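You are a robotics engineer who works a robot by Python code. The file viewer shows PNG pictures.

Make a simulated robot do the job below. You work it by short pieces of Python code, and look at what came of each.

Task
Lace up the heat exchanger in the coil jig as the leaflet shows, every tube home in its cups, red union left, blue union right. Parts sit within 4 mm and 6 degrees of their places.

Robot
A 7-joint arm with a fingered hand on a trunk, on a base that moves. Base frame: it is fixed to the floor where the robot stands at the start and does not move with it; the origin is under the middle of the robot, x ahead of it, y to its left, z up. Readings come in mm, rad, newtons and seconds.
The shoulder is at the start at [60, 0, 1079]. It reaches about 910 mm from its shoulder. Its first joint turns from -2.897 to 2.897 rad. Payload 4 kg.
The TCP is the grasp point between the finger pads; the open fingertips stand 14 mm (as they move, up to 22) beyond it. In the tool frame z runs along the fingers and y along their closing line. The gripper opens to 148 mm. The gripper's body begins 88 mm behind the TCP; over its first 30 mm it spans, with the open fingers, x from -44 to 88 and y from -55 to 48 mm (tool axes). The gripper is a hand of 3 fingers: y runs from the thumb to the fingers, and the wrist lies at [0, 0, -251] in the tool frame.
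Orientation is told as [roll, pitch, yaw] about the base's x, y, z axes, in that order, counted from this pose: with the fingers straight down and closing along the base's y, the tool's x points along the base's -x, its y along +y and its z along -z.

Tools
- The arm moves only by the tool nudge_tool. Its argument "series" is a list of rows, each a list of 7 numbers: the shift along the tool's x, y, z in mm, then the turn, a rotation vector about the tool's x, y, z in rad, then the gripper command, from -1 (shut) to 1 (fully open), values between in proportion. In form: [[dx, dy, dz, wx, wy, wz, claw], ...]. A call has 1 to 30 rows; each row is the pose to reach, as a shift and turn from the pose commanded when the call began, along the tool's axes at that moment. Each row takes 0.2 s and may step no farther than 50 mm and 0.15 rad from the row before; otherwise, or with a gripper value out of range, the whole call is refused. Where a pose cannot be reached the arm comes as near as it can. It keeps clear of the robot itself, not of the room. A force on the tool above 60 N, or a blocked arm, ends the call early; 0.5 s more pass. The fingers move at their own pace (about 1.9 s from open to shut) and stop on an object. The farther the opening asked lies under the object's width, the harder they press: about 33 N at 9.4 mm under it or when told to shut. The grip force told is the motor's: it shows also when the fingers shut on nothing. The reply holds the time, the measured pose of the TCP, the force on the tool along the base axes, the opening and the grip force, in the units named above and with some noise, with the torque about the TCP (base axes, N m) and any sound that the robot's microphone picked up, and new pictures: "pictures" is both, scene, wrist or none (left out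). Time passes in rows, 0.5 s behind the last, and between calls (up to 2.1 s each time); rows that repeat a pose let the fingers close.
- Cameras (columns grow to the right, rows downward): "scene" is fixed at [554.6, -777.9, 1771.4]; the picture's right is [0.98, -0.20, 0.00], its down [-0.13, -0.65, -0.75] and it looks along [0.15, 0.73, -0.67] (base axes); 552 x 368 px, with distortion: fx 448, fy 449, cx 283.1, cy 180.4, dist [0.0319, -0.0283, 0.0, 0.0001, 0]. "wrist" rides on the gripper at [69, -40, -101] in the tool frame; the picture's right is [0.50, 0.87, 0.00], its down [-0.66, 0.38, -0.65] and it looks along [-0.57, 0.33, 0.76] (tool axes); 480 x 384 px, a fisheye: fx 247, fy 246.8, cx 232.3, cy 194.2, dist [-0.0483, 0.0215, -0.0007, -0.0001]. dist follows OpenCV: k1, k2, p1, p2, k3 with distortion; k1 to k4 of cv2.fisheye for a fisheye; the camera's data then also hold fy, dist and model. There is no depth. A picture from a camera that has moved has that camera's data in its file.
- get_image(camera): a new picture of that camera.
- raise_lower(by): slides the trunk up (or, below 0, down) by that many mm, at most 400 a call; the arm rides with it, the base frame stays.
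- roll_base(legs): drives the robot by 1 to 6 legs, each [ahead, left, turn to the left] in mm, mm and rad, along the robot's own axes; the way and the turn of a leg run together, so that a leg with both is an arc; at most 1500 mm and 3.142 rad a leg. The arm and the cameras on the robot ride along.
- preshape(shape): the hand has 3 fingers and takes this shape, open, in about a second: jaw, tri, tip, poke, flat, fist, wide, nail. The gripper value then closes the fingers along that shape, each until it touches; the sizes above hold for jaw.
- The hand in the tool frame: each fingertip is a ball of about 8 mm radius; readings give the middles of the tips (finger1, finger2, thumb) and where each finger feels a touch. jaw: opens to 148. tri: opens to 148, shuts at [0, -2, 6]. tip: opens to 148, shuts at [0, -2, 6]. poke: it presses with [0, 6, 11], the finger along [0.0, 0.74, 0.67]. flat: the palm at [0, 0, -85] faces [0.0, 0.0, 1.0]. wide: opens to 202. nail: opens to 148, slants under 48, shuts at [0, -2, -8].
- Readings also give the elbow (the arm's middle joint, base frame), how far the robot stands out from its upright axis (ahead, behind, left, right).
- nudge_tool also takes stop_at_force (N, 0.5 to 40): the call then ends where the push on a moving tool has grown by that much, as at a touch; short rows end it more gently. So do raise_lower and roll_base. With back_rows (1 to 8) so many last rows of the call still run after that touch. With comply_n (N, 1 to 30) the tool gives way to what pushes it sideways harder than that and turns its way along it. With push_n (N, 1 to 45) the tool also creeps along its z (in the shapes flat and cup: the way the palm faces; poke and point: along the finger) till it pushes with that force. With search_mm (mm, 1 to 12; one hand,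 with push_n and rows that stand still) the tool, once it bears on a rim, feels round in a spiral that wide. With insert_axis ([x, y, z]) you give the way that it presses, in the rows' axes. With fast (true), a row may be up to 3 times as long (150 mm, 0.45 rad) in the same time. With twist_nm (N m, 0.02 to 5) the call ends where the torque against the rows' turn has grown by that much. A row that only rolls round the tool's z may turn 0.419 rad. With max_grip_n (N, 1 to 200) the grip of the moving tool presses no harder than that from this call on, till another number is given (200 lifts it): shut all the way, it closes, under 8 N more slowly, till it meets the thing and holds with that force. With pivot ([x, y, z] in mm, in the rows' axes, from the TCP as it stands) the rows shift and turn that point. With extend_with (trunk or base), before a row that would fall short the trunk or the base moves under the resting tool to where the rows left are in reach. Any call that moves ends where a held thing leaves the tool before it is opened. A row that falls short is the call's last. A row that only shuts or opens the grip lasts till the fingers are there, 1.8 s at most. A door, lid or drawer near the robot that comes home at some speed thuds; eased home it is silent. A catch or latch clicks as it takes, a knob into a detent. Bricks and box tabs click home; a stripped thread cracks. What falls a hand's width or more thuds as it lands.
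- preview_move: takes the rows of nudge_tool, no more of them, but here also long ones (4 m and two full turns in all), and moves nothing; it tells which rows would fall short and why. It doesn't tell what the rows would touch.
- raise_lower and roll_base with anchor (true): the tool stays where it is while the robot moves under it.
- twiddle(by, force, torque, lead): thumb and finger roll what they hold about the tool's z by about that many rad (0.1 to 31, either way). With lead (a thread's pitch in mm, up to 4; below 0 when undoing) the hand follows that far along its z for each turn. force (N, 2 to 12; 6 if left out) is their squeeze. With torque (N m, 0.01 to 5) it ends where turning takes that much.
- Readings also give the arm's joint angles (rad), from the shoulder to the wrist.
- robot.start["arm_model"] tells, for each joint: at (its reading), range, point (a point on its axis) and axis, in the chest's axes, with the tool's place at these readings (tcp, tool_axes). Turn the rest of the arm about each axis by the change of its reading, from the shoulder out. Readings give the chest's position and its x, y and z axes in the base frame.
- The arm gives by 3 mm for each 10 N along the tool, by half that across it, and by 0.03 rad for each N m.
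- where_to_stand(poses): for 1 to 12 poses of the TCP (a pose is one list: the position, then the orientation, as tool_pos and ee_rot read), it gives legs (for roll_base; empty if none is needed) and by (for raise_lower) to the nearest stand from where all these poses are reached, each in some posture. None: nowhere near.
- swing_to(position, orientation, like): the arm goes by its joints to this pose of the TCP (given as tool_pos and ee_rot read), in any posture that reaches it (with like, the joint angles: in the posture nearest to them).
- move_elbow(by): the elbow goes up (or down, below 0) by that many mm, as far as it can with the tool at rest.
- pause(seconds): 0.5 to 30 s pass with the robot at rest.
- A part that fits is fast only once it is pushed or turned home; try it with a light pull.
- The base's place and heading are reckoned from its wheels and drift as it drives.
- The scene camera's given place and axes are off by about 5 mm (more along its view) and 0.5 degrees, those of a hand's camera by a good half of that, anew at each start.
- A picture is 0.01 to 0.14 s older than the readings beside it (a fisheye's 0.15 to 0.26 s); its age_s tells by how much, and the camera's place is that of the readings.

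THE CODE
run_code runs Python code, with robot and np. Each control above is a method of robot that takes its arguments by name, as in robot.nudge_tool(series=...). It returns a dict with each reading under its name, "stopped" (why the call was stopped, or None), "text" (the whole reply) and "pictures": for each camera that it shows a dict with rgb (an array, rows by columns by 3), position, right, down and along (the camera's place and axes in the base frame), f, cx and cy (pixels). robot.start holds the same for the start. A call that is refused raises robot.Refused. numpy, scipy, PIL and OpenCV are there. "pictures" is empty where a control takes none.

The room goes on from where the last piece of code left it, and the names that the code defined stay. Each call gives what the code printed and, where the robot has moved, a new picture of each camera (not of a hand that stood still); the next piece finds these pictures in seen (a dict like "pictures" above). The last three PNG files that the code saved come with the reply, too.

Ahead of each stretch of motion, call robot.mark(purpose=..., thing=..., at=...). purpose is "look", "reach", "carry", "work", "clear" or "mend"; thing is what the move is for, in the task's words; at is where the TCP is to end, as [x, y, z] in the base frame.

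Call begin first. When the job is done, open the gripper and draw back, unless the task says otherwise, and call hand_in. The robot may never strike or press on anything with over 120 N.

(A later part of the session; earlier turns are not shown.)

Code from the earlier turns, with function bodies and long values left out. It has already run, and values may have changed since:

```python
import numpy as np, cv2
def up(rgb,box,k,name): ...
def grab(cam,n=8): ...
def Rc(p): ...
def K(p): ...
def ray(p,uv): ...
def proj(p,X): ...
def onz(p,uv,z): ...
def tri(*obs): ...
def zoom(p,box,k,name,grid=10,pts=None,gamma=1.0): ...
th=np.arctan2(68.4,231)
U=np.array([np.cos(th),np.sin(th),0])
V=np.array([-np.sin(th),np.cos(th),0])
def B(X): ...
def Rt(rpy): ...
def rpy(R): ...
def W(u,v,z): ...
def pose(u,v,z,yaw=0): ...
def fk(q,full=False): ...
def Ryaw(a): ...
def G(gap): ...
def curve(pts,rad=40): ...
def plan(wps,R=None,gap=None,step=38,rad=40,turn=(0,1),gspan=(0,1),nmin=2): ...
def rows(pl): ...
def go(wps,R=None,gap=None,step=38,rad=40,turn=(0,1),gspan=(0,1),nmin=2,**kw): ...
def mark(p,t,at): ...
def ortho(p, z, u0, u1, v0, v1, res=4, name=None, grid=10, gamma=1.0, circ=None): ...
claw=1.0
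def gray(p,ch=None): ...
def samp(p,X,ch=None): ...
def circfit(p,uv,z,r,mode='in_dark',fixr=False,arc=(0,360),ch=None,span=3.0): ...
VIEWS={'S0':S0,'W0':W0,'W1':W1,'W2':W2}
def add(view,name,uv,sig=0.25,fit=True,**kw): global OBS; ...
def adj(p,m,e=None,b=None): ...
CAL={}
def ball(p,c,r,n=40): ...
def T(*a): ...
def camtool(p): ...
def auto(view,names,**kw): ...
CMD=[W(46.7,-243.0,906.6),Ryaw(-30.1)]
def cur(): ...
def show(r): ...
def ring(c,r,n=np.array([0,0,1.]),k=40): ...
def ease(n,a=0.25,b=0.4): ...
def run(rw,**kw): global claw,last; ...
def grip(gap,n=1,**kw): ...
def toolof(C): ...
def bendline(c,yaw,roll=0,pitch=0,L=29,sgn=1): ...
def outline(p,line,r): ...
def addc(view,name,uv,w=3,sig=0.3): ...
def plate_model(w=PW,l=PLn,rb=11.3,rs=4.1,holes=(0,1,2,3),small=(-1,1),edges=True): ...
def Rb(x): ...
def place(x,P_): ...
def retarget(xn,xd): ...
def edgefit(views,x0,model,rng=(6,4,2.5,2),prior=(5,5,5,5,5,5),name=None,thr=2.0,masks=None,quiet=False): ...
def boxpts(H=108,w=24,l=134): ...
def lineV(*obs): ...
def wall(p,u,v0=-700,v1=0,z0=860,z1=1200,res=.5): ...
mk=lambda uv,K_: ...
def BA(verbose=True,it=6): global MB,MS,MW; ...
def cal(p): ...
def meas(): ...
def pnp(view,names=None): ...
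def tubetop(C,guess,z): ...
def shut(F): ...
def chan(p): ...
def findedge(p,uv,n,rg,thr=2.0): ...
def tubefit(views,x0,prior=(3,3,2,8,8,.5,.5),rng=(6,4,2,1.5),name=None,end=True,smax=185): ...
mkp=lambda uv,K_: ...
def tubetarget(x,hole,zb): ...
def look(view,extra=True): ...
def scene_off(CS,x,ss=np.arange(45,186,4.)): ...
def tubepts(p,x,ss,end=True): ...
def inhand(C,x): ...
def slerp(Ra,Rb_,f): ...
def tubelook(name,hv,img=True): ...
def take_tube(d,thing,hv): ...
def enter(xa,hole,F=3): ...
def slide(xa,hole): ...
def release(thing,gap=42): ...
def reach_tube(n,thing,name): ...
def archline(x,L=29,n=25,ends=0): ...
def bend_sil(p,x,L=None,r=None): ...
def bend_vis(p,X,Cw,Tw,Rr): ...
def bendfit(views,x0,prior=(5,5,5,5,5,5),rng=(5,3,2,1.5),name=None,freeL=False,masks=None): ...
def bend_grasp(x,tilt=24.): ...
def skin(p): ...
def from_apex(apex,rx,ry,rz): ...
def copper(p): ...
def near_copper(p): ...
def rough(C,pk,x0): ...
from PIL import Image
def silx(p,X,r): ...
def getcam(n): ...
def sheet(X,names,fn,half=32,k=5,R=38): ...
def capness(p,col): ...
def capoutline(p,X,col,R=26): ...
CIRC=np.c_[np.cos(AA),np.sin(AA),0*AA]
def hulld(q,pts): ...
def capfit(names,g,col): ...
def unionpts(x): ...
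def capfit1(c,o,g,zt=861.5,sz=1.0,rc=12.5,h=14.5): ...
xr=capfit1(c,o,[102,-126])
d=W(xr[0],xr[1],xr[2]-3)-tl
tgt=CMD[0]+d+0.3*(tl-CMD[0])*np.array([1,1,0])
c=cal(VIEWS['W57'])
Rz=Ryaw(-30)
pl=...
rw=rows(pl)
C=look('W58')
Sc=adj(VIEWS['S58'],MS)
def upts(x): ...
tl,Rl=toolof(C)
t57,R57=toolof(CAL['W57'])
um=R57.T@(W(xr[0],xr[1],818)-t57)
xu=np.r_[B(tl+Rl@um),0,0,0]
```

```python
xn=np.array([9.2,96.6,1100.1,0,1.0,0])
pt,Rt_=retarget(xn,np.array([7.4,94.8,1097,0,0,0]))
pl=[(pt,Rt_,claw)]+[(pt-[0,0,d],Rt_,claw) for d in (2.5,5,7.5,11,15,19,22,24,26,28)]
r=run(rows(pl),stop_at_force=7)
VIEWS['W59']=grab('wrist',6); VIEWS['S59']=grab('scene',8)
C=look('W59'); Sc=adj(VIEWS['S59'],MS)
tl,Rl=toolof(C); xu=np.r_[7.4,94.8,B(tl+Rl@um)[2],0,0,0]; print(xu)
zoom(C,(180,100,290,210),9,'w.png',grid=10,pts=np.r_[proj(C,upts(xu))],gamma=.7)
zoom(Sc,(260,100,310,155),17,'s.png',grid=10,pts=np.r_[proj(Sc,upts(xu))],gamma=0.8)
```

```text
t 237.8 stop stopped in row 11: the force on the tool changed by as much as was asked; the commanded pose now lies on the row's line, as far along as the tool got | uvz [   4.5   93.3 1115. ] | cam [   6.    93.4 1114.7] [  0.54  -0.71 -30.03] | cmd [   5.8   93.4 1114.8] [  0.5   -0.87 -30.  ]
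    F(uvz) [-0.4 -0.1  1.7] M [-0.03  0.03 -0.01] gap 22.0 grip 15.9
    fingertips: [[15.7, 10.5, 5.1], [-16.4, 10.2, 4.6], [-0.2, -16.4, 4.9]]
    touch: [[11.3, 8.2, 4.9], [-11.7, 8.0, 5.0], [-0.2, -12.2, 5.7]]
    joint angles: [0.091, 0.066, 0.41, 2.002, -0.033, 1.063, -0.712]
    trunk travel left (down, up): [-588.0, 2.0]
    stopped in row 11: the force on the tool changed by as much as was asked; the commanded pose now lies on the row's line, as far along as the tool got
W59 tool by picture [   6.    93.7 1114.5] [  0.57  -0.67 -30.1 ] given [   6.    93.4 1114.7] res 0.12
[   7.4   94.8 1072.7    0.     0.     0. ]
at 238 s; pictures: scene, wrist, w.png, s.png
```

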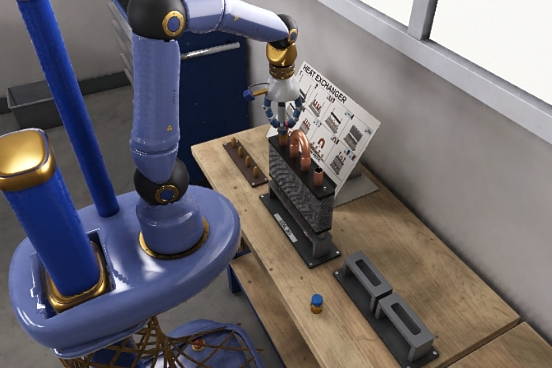

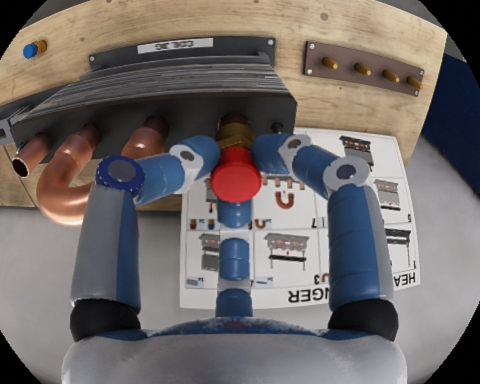

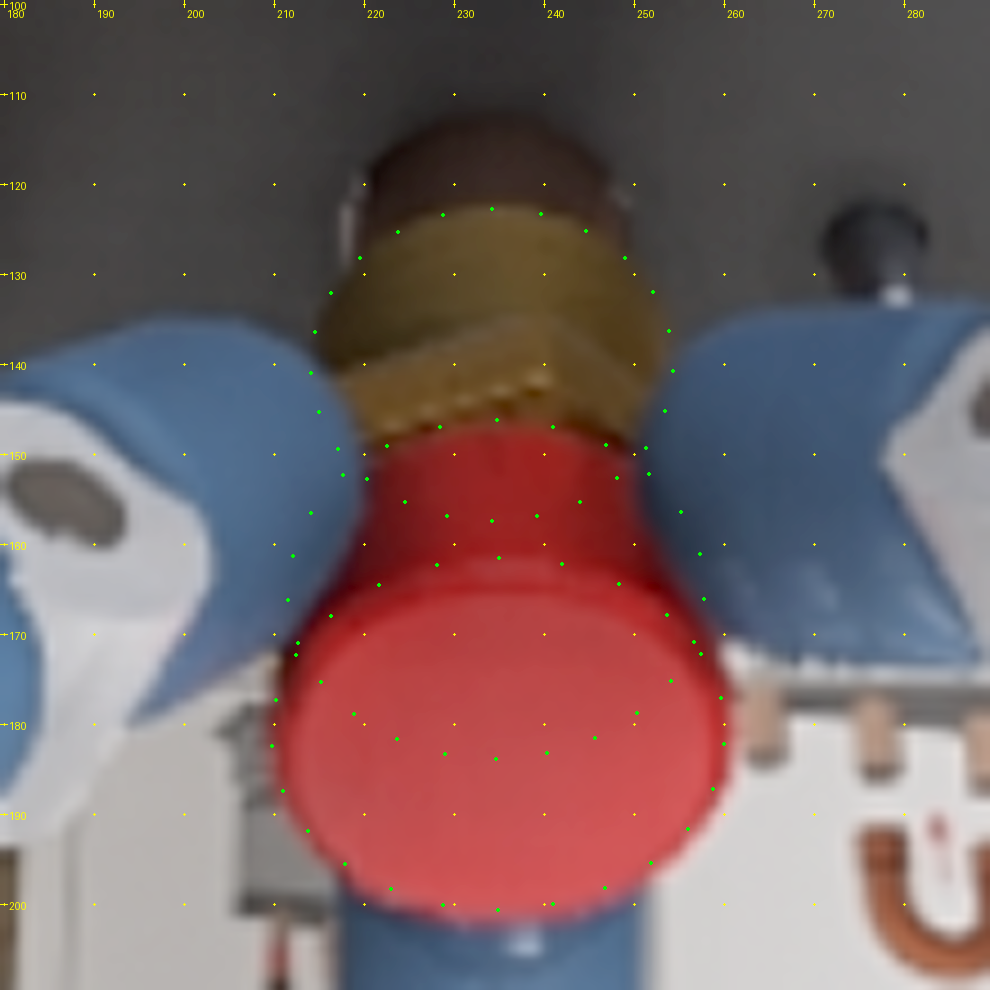

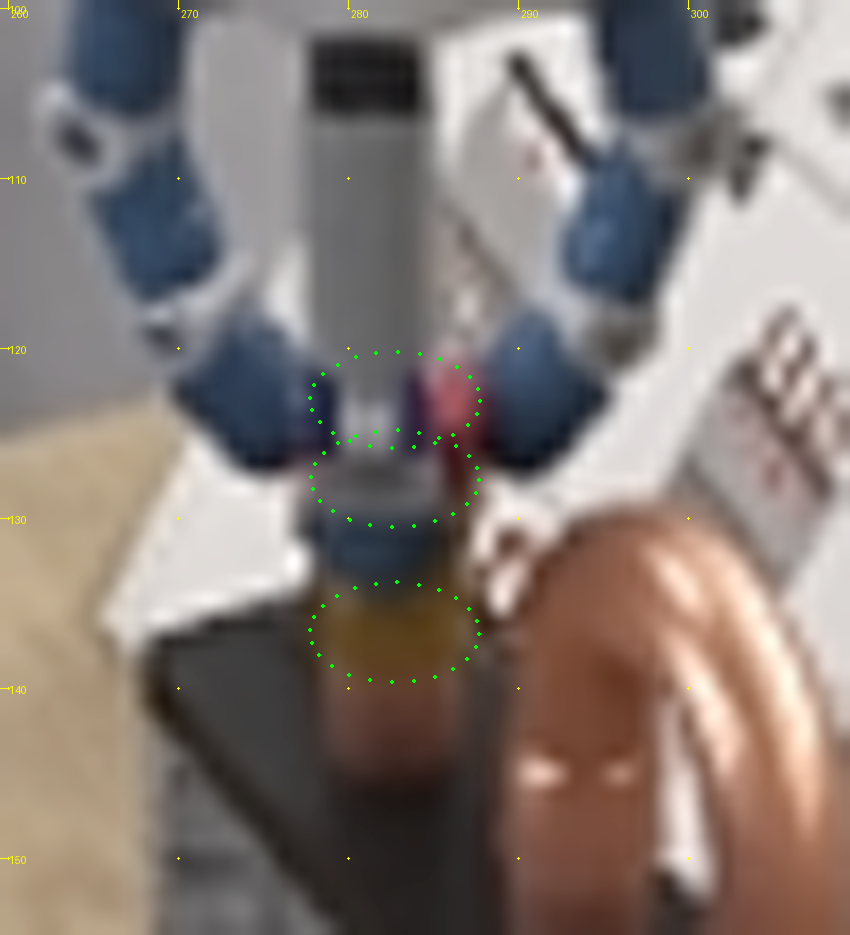

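```python
release('red union',gap=46)
mark('reach','blue union',W(-89.1,-259.4,859))
Rz=Ryaw(-30)
pl=plan([W(6,94,1168),W(-72,45,1185),W(-92,-250,1130),W(-89.1,-259.4,886)],R=Rz,step=46,rad=[25,60,130],turn=(0.1,0.5))
for p,R,g in pl: print(B(p).round(0))
rw=rows(pl); print(len(rw)); pv=robot.preview_move(series=rw)['text']; print(pv)
if pv.startswith('every row is in reach'):
    r=run(rw)
    VIEWS['W60']=grab('wrist',6); VIEWS['S60']=grab('scene',8)
    c=cal(VIEWS['W60']); CAL['W60']=c
    o=capoutline(c,W(-89.1,-259.4,855),'blue',R=30)
    xr=capfit1(c,o,[-89,-259.4],rc=12.9); print(B(toolof(c)[0]))
    uv=proj(c,W(xr[0],xr[1],845)); zoom(c,(int(uv[0])-60,int(uv[1])-55,int(uv[0])+60,int(uv[1])+55),8,'w.png',grid=10,pts=proj(c,unionpts(xr)),gamma=.8)
    zoom(VIEWS['S60'],(255,105,345,205),10,'s.png',grid=10,gamma=0.8)
```

```text
t 239.2 stop None | uvz [   4.7   92.8 1114.7] | cam [   4.1   93.6 1114.3] [  0.51  -0.65 -30.08] | cmd [   5.8   93.4 1114.8] [  0.5   -0.87 -30.  ]
    F(uvz) [ 0.2 -0.1  1.3] M [-0.    0.02 -0.02] gap 46.6 grip 0.1
    mean force: [0.4, -0.19, 0.93]
    fingertips: [[25.9, 15.7, 6.1], [-27.3, 14.6, 6.7], [0.4, -30.7, 6.5]]
    joint angles: [0.093, 0.063, 0.408, 2.005, -0.031, 1.061, -0.714]
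    trunk travel left (down, up): [-588.0, 2.0]
[   6.   94. 1128.]
[   6.   94. 1149.]
[  -9.   84. 1171.]
[ -40.   64. 1178.]
[ -66.   30. 1180.]
[ -76.  -12. 1174.]
[ -79.  -56. 1166.]
[ -82.  -98. 1158.]
[ -85. -141. 1149.]
[ -87. -182. 1133.]
[ -89. -216. 1107.]
[ -90. -240. 1070.]
[ -91. -252. 1029.]
[ -90. -255.  991.]
[ -90. -257.  960.]
[ -90. -258.  934.]
[ -89. -258.  915.]
[ -89. -259.  901.]
[ -89. -259.  892.]
[ -89. -259.  887.]
[ -89. -259.  886.]
21
every row is in reach
fingertips at the last pose, as now bent (base frame): [[737.0, -176.0, 879.0], [788.0, -189.0, 879.0], [751.0, -228.0, 879.0]]
t 243.7 stop None | uvz [ -91.5 -258.4  884.4] | cam [ -90.5 -257.3  884.8] [ -0.05   0.11 -29.91] | cmd [ -89.1 -259.4  886. ] [  0.   0. -30.]
    F(uvz) [-0.   0.2 -0.8] M [-0.02 -0.03  0.01] gap 46.4 grip 0.1
    fingertips: [[25.9, 15.7, 6.1], [-27.3, 14.6, 6.7], [0.4, -30.7, 6.5]]
    joint angles: [0.613, 0.538, -0.183, 2.251, 0.258, 0.372, -2.058]
    trunk travel left (down, up): [-588.0, 2.0]
cap [ -88.52 -258.3   861.65   13.03   14.66] 0.16
[ -90.5 -257.3  884.8]
at 244 s; pictures: scene, wrist, w.png, s.png
```

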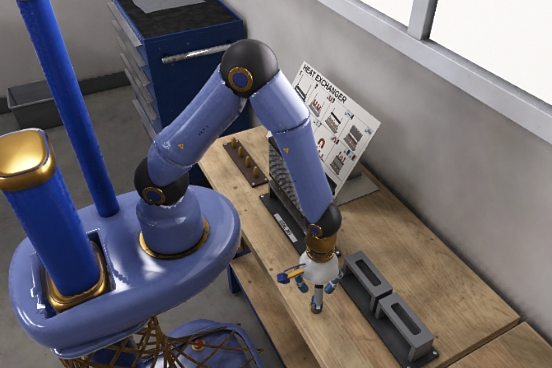

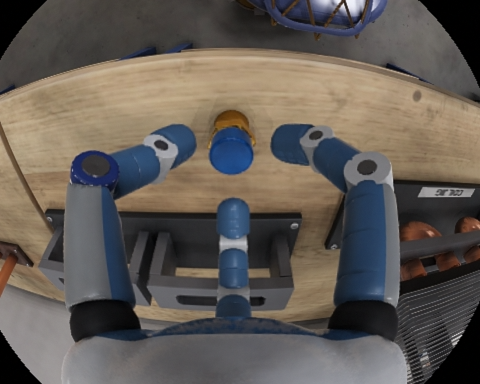

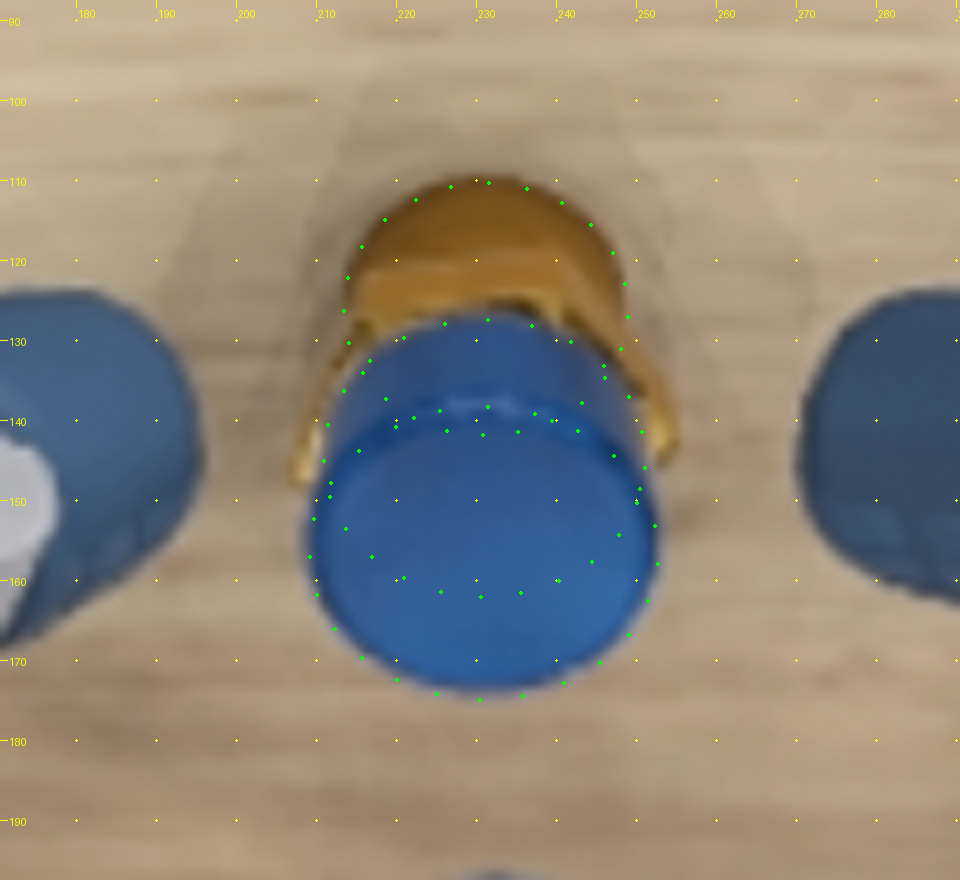

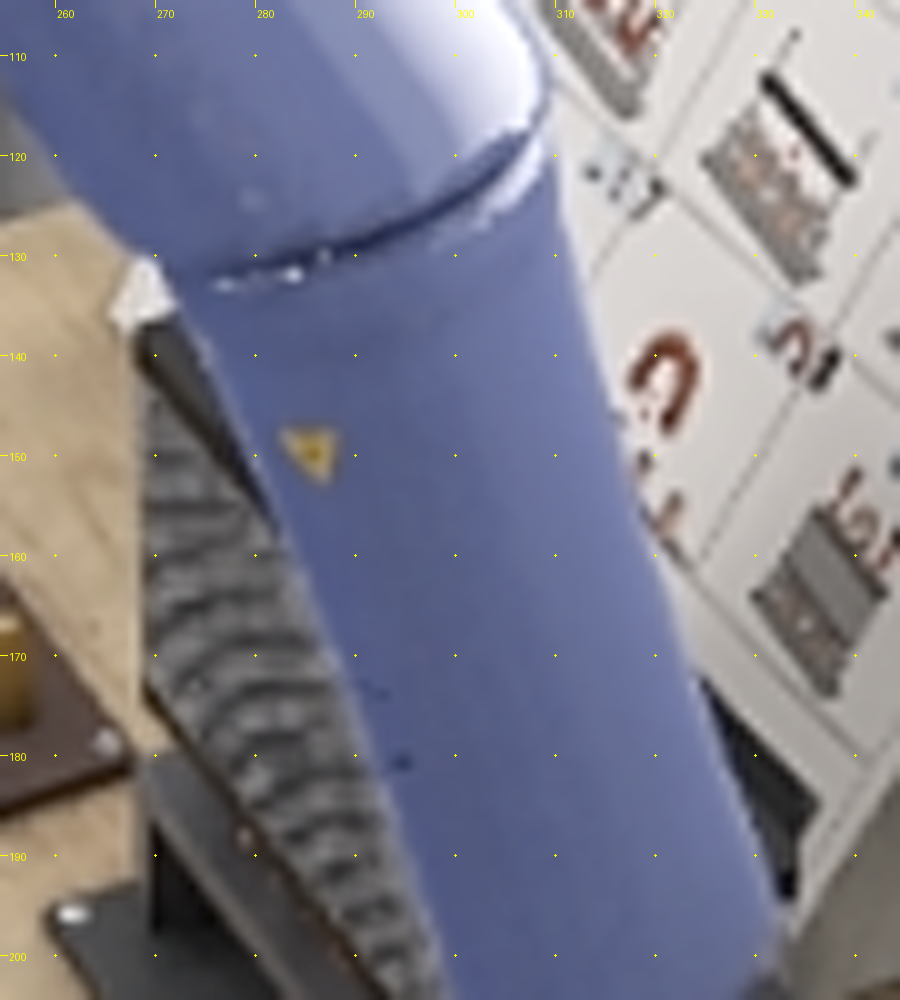

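```python
tl=toolof(c)[0]; d=W(xr[0]-0.7,xr[1]-0.9,xr[2]-2.7)-tl; print(B(tl),d@U,d@V,d[2])
tgt=CMD[0]+d+0.3*(tl-CMD[0])*np.array([1,1,0])
r=go([tgt],gap=38,step=12,nmin=4,pictures='none')
r=shut(16)
VIEWS['W61']=grab('wrist',6); c=cal(VIEWS['W61']); CAL['W61']=c
t61,R61=toolof(c); um=R61.T@(W(xr[0],xr[1],818)-t61); print(B(t61),um)
zoom(c,(160,100,310,240),7,'w.png',grid=10,pts=proj(c,unionpts(xr)),gamma=.8)
```

```text
[ -90.5 -257.3  884.8] 1.3288612649249285 -1.9210936923359838 -25.882906088125765
t 244.8 stop None | uvz [ -90.5 -261.3  859.5] | cam [ -89.5 -259.7  858.7] [ -0.16   0.08 -29.95] | cmd [ -88.2 -260.7  860.1] [  0.   0. -30.]
    F(uvz) [-0.1  0.  -0.5] M [0.01 0.01 0.  ] gap 38.2 grip 0.1
    fingertips: [[22.7, 13.0, 7.0], [-22.8, 13.4, 6.1], [0.3, -27.3, 5.8]]
    joint angles: [0.648, 0.613, -0.145, 2.236, 0.274, 0.309, -2.075]
    trunk travel left (down, up): [-588.0, 2.0]
t 246.3 stop None | uvz [ -90.6 -261.   859.4] | cam [ -89.6 -259.5  858.6] [ -0.15   0.09 -29.97] | cmd [ -88.2 -260.7  860.1] [  0.   0. -30.]
    F(uvz) [ 0.3 -0.8  0.5] M [ 0.03  0.02 -0.01] gap 23.8 grip 16.3
    mean force: [0.25, -0.19, 0.12]
    fingertips: [[17.0, 9.3, 5.1], [-16.2, 9.3, 6.2], [0.1, -18.2, 5.3]]
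    touch: [[11.8, 7.4, 6.3], [-10.8, 7.2, 5.8], [-0.4, -13.8, 5.3]]
    joint angles: [0.648, 0.613, -0.145, 2.236, 0.274, 0.309, -2.075]
    trunk travel left (down, up): [-588.0, 2.0]
[ -89.6 -259.5  858.6] [-0.42674876  1.66935882 40.58752585]
at 246 s; pictures: scene, wrist, w.png
```

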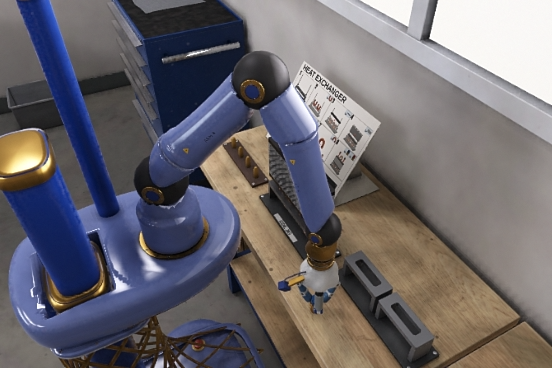

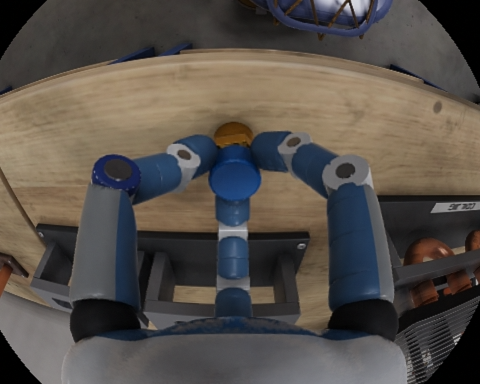

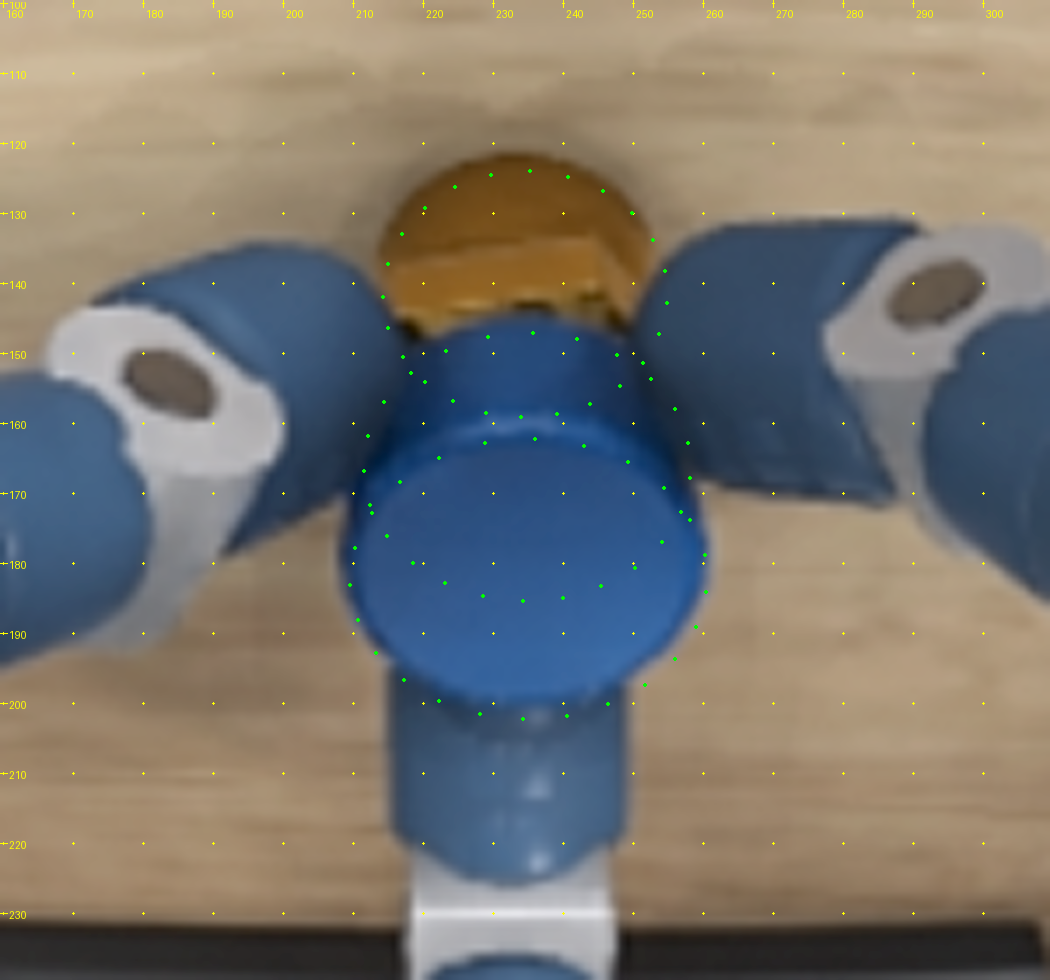

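```python
mark('carry','blue union',W(6.8,-85.7,1114))
pl=plan([W(-88,-259,920),W(-62,-215,1150),W(4,-92,1172),W(6.8,-85.7,1142)],R=Rz,step=42,rad=[40,100,28])
for p,R,g in pl: print(B(p).round(0))
rw=rows(pl); pv=robot.preview_move(series=rw)['text']; print(pv)
if pv.startswith('every row is in reach'):
    r=run(rw)
    VIEWS['W62']=grab('wrist',6); VIEWS['S62']=grab('scene',8)
    C=look('W62'); Sc=adj(VIEWS['S62'],MS)
    tl,Rl=toolof(C); xu=np.r_[B(tl+Rl@um),0,0,0]; print(xu)
    zoom(C,(180,100,290,210),9,'w.png',grid=10,pts=np.r_[proj(C,upts(xu)),proj(C,W(7.3,-85,1091)+11*CIRC[::2])],gamma=.7)
    zoom(Sc,(295,140,345,195),17,'s.png',grid=10,pts=np.r_[proj(Sc,upts(xu)),proj(Sc,W(7.3,-85,1091)+11*CIRC[::2])],gamma=0.8)
```

```text
[ -88. -260.  873.]
[ -88. -259.  896.]
[ -86. -256.  928.]
[ -83. -250.  967.]
[ -78. -243. 1005.]
[ -74. -235. 1044.]
[ -69. -226. 1082.]
[ -60. -211. 1117.]
[ -47. -188. 1146.]
[ -30. -156. 1160.]
[ -15. -128. 1166.]
[  -4. -106. 1168.]
[   4.  -92. 1160.]
[   6.  -87. 1149.]
[   7.  -86. 1144.]
[   7.  -86. 1142.]
every row is in reach
fingertips at the last pose, as now bent (base frame): [[787.0, 9.0, 1136.0], [819.0, 1.0, 1135.0], [798.0, -22.0, 1136.0]]
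t 250.0 stop None | uvz [   6.1  -85.1 1141.3] | cam [   7.5  -85.2 1141. ] [ -0.11   0.06 -29.93] | cmd [   6.8  -85.7 1142. ] [  0.   0. -30.]
    F(uvz) [-1.1  0.8 -0.1] M [0. 0. 0.] gap 23.9 grip 15.6
    fingertips: [[15.5, 9.0, 5.5], [-16.2, 9.3, 6.2], [-0.3, -16.7, 4.7]]
    touch: [[11.6, 6.8, 5.3], [-11.0, 7.0, 5.8], [0.2, -11.3, 5.2]]
    joint angles: [0.175, 0.023, -0.031, 1.962, 0.0, 1.157, -1.253]
    trunk travel left (down, up): [-588.0, 2.0]
W62 tool by picture [   7.   -85.8 1141. ] [ -0.15   0.06 -29.96] given [   7.5  -85.2 1141. ] res 0.08
[   8.1  -84.7 1100.4    0.     0.     0. ]
at 250 s; pictures: scene, wrist, w.png, s.png
```

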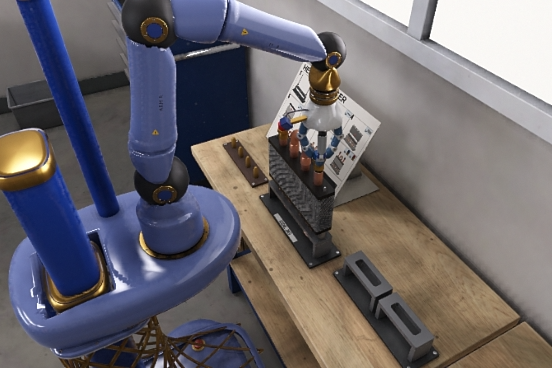

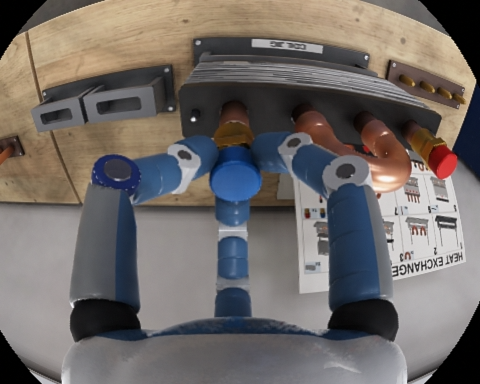

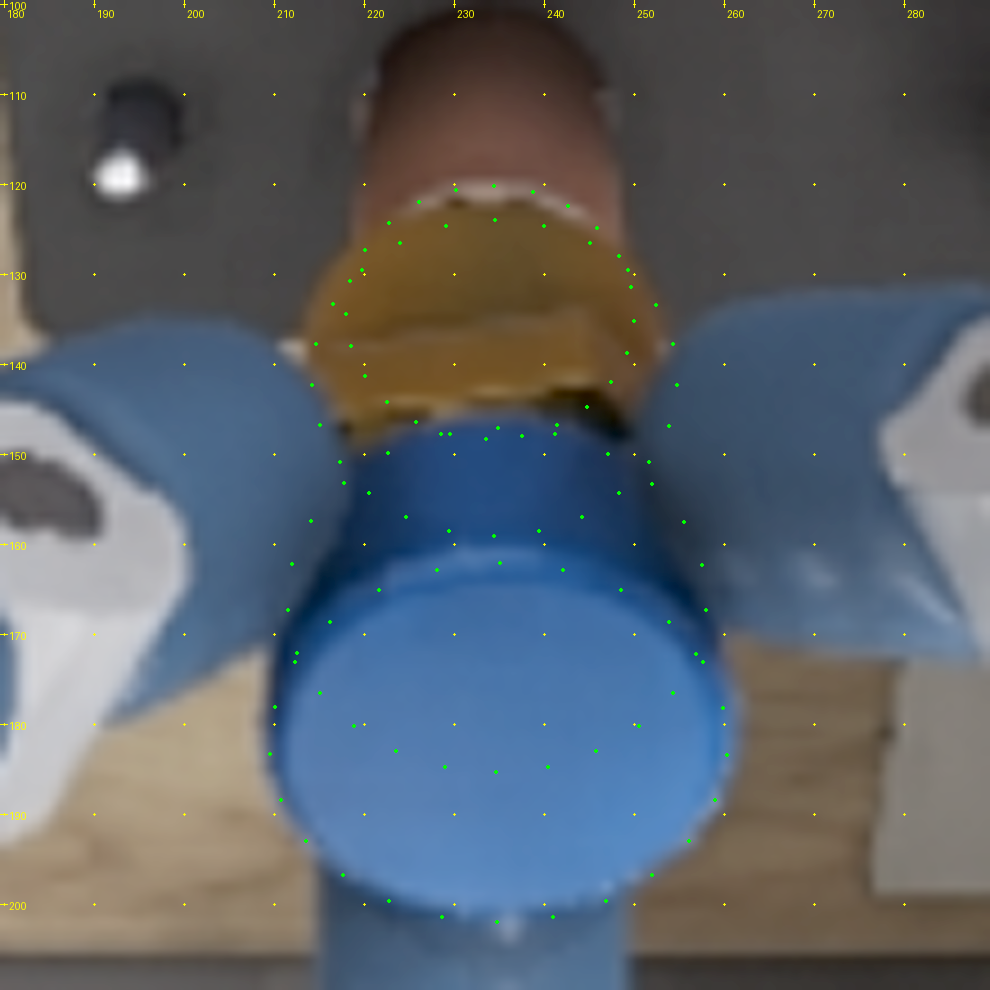

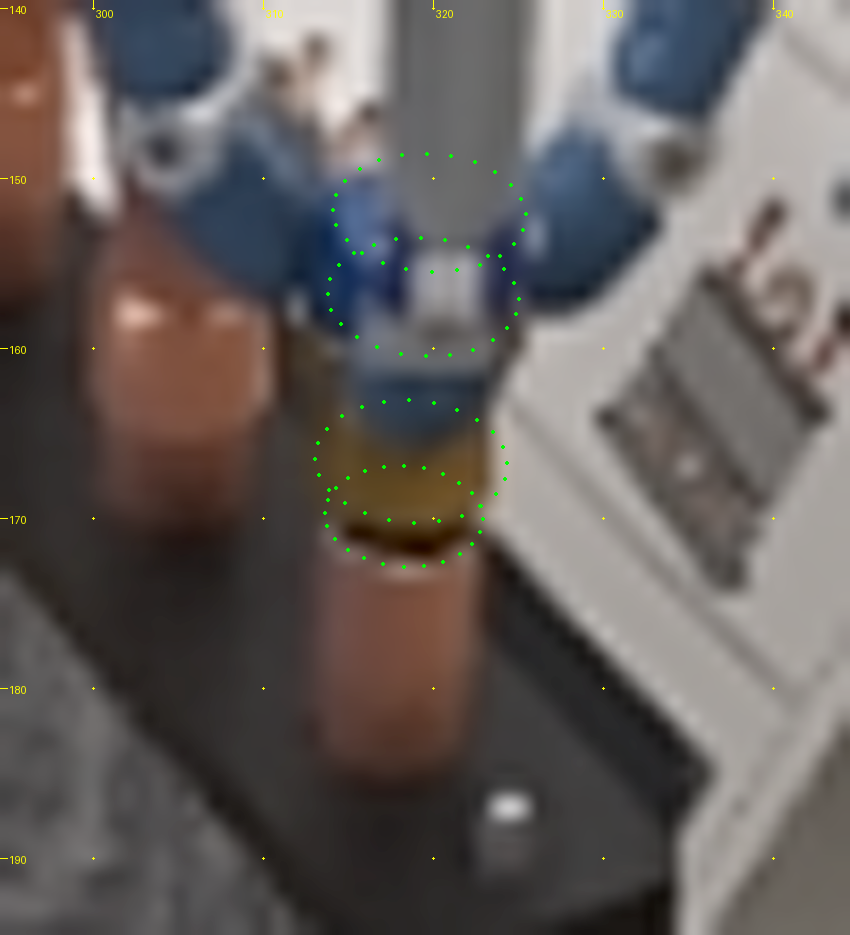

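```python
pt=CMD[0]+0.1*U+0.3*V
pl=[(pt-[0,0,d],Rz,claw) for d in (3,6,8.5,11,14.5,18.5,22.5,25.5,27.5,29.5,31.5)]
r=run(rows(pl),stop_at_force=7)
VIEWS['W63']=grab('wrist',6); VIEWS['S63']=grab('scene',8)
C=look('W63'); Sc=adj(VIEWS['S63'],MS)
tl,Rl=toolof(C); xu=np.r_[6.6,-85.2,B(tl+Rl@um)[2],0,0,0]; print(xu)
zoom(C,(180,100,290,210),9,'w.png',grid=10,pts=np.r_[proj(C,upts(xu))],gamma=.7)
zoom(Sc,(270,110,345,195),12,'s.png',grid=10,pts=np.r_[proj(Sc,upts(xu))],gamma=0.8)
```

```text
t 252.8 stop stopped in row 11: the force on the tool changed by as much as was asked; the commanded pose now lies on the row's line, as far along as the tool got | uvz [   6.9  -85.5 1115.4] | cam [   7.6  -84.7 1113.8] [ -0.06   0.07 -29.9 ] | cmd [   6.9  -85.4 1113.8] [  0.   0. -30.]
    F(uvz) [-0.6 -0.2  1.5] M [ 0.02 -0.05  0.02] gap 24.2 grip 16.0
    fingertips: [[15.5, 9.0, 5.5], [-16.2, 8.8, 4.4], [0.8, -17.9, 5.3]]
    touch: [[12.8, 7.1, 6.2], [-11.4, 7.6, 5.7], [-0.1, -12.3, 5.3]]
    joint angles: [0.175, 0.051, -0.031, 2.016, 0.002, 1.073, -1.253]
    trunk travel left (down, up): [-588.0, 2.0]
    stopped in row 11: the force on the tool changed by as much as was asked; the commanded pose now lies on the row's line, as far along as the tool got
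W63 tool by picture [   8.2  -85.4 1113.1] [ -0.08   0.03 -29.93] given [   7.6  -84.7 1113.8] res 0.08
[   6.6  -85.2 1072.5    0.     0.     0. ]
at 253 s; pictures: scene, wrist, w.png, s.png
```

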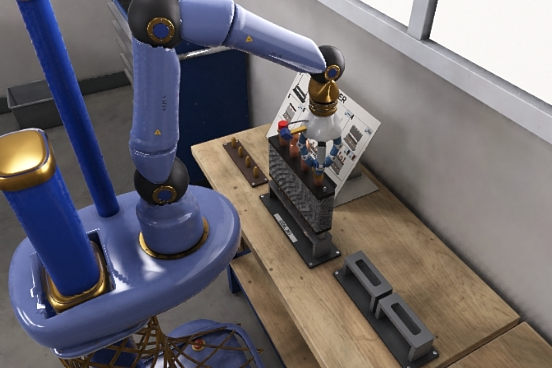

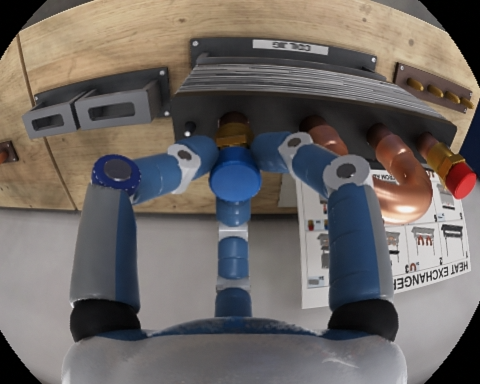

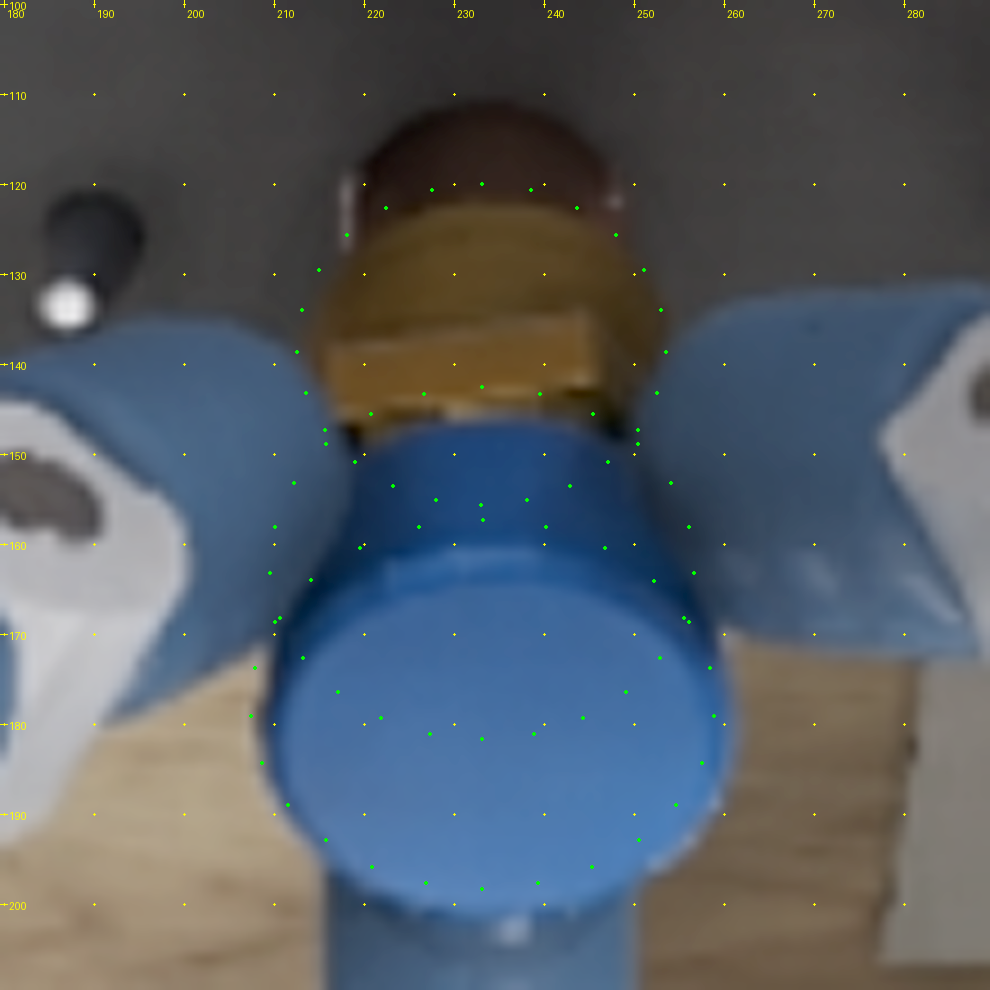

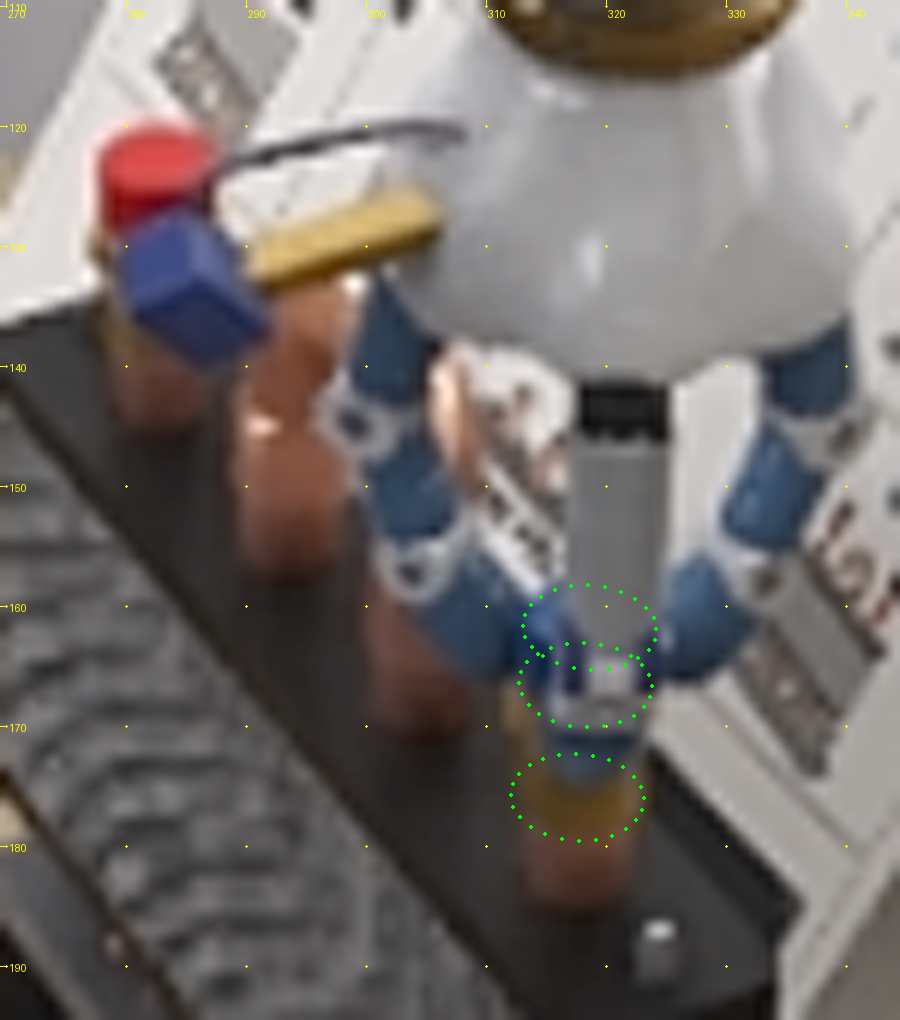

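```python
mark('clear','blue union',W(-60,-10,1250))
grip(46,max_grip_n=40,pictures='none')
pl=plan([W(6.9,-85.4,1190),W(-60,-10,1250)],R=Rz,gap=120,step=36,rad=35,gspan=(0.35,1))
rw=rows(pl); pv=robot.preview_move(series=rw)['text']; print(pv)
if pv.startswith('every row is in reach'):
    r=run(rw)
    VIEWS['W64']=grab('wrist',8); VIEWS['S64']=grab('scene',10)
    zoom(VIEWS['W64'],(100,60,380,300),4,'w.png',grid=0,gamma=.8)
    zoom(VIEWS['S64'],(240,100,360,280),6,'s.png',grid=0,gamma=0.8)
```

```text
t 254.1 stop None | uvz [   6.9  -85.6 1114.9] | cam [   7.6  -84.8 1113.2] [ -0.11   0.1  -29.9 ] | cmd [   6.9  -85.4 1113.8] [  0.   0. -30.]
    F(uvz) [ 0.1 -0.9  0.1] M [0.01 0.01 0.01] gap 46.7 grip 0.0
    mean force: [0.24, 0.11, 1.23]
    fingertips: [[26.3, 15.7, 6.6], [-26.8, 15.1, 6.2], [-0.1, -29.5, 4.6]]
    joint angles: [0.175, 0.052, -0.031, 2.018, 0.002, 1.073, -1.251]
    trunk travel left (down, up): [-588.0, 2.0]
every row is in reach
fingertips at the last pose, as now bent (base frame): [[694.0, 71.0, 1245.0], [746.0, 58.0, 1245.0], [710.0, 20.0, 1245.0]]
t 256.2 stop None | uvz [ -58.8  -10.6 1249.3] | cam [ -57.9   -9.2 1249.9] [ -0.11   0.25 -30.03] | cmd [ -60.  -10. 1250.] [  0.   0. -30.]
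    F(uvz) [ 0.2 -0.7  0.3] M [ 0.01 -0.   -0.01] gap 105.3 grip 0.1
    fingertips: [[53.0, 30.8, 5.8], [-53.4, 31.4, 7.2], [0.3, -62.2, 7.0]]
    joint angles: [0.086, -0.234, 0.08, 1.878, 0.019, 1.499, -1.056]
    trunk travel left (down, up): [-588.0, 2.0]
at 256 s; pictures: scene, wrist, w.png, s.png
```

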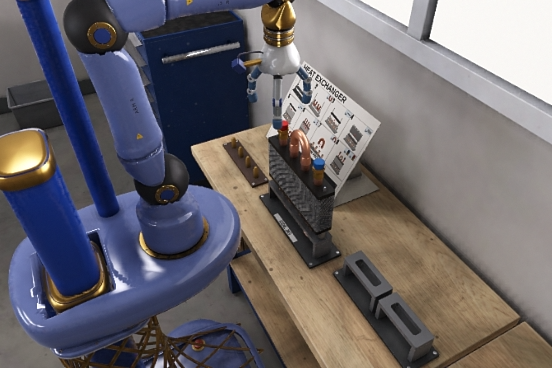

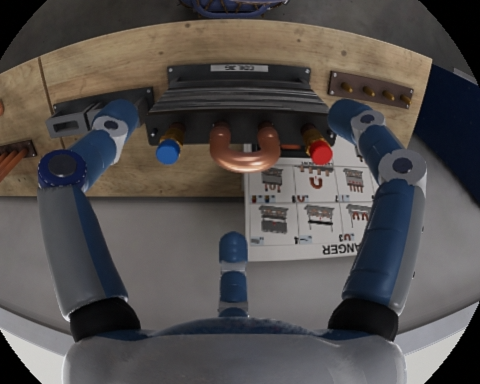

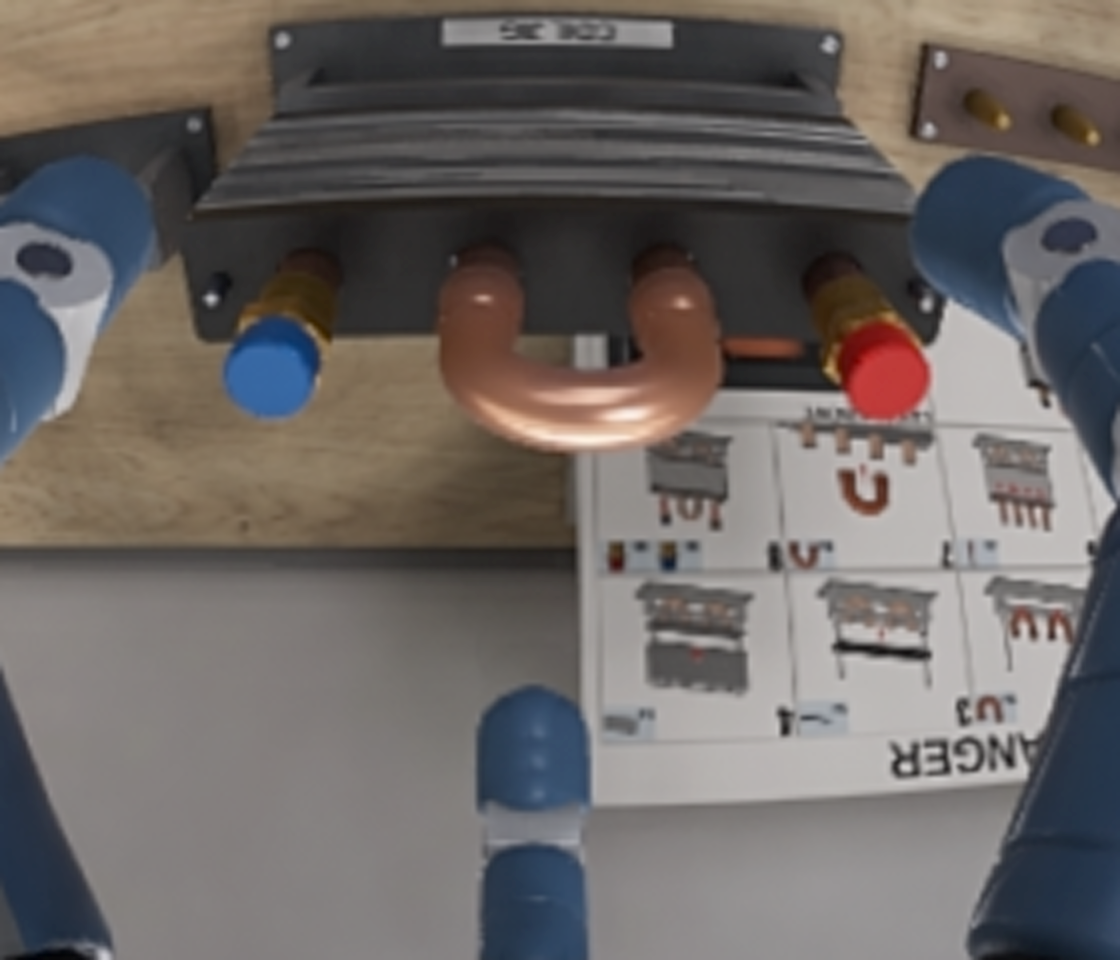

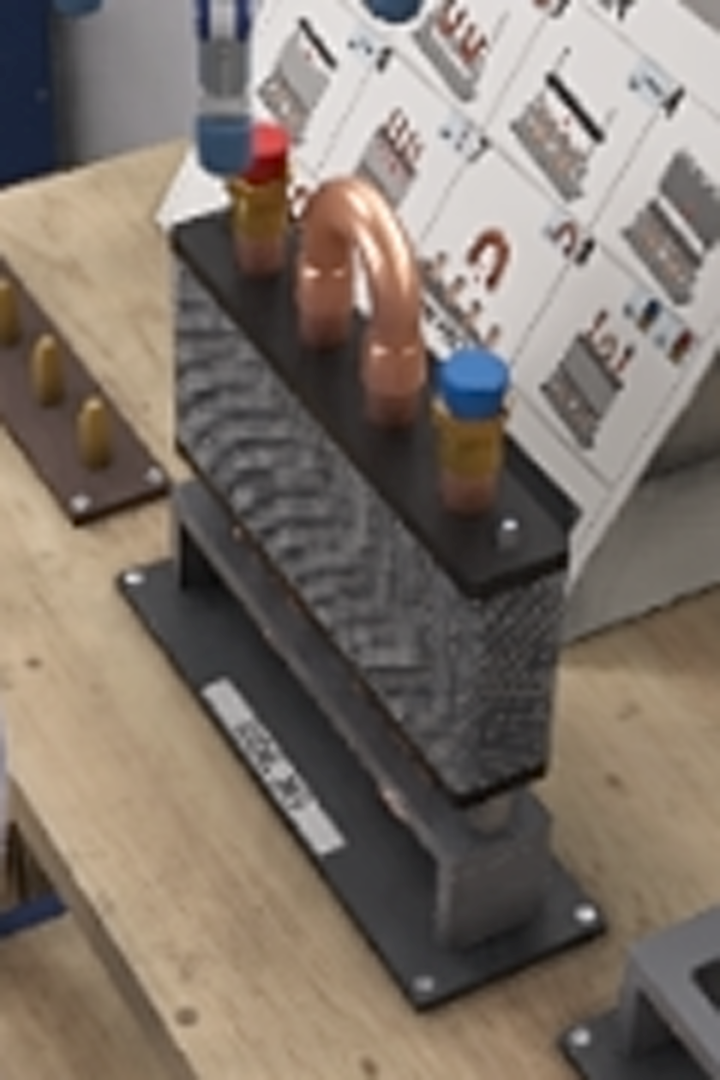

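```python
CAL['W64']=look('W64'); CAL['S64']=adj(VIEWS['S64'],MS); CAL['S63']=adj(VIEWS['S63'],MS); CAL['W62']=look('W62')
capfit(['W64','S64'],[7,-85.3,1116.5],'blue'); capfit(['W64','W62','S63'],[7.4,94.8,1116.5],'red')
bendfit([CAL['W64'],CAL['S64']],np.array([7,4.6,1074,0,0,0.]),prior=(3,3,3,3,3,3),rng=(3,2,1.5),masks=[near_copper(CAL['W64']),None])
Image.fromarray(np.vstack([cv2.resize(VIEWS[n]['rgb'][60:,150:],None,fx=2.2,fy=2.2,interpolation=cv2.INTER_CUBIC) for n in ('S0','S64')])).save('s.png')
zoom(VIEWS['W61'],(370,190,480,340),7,'a.png',grid=0,gamma=.6)
zoom(VIEWS['W48'],(340,90,480,290),5,'b.png',grid=0,gamma=.6)
```

```text
W64 tool by picture [ -58.    -9.5 1250. ] [ -0.11   0.25 -30.04] given [ -57.9   -9.2 1249.9] res 0.2
W62 tool by picture [   7.   -85.8 1141. ] [ -0.15   0.06 -29.96] given [   7.5  -85.2 1141. ] res 0.08
blue [   6.91  -84.91 1118.01   13.12   13.01] 0.21
red [   7.1    94.2  1117.4    12.74   14.49] 0.25
bend [   6.21    4.34 1074.69    0.04    2.06   -0.67   29.5    11.  ] n [133, 114] med 0.33 sd [0.34 0.24 0.59 0.58 0.45 0.41]
at 256 s; pictures: s.png, a.png, b.png
```

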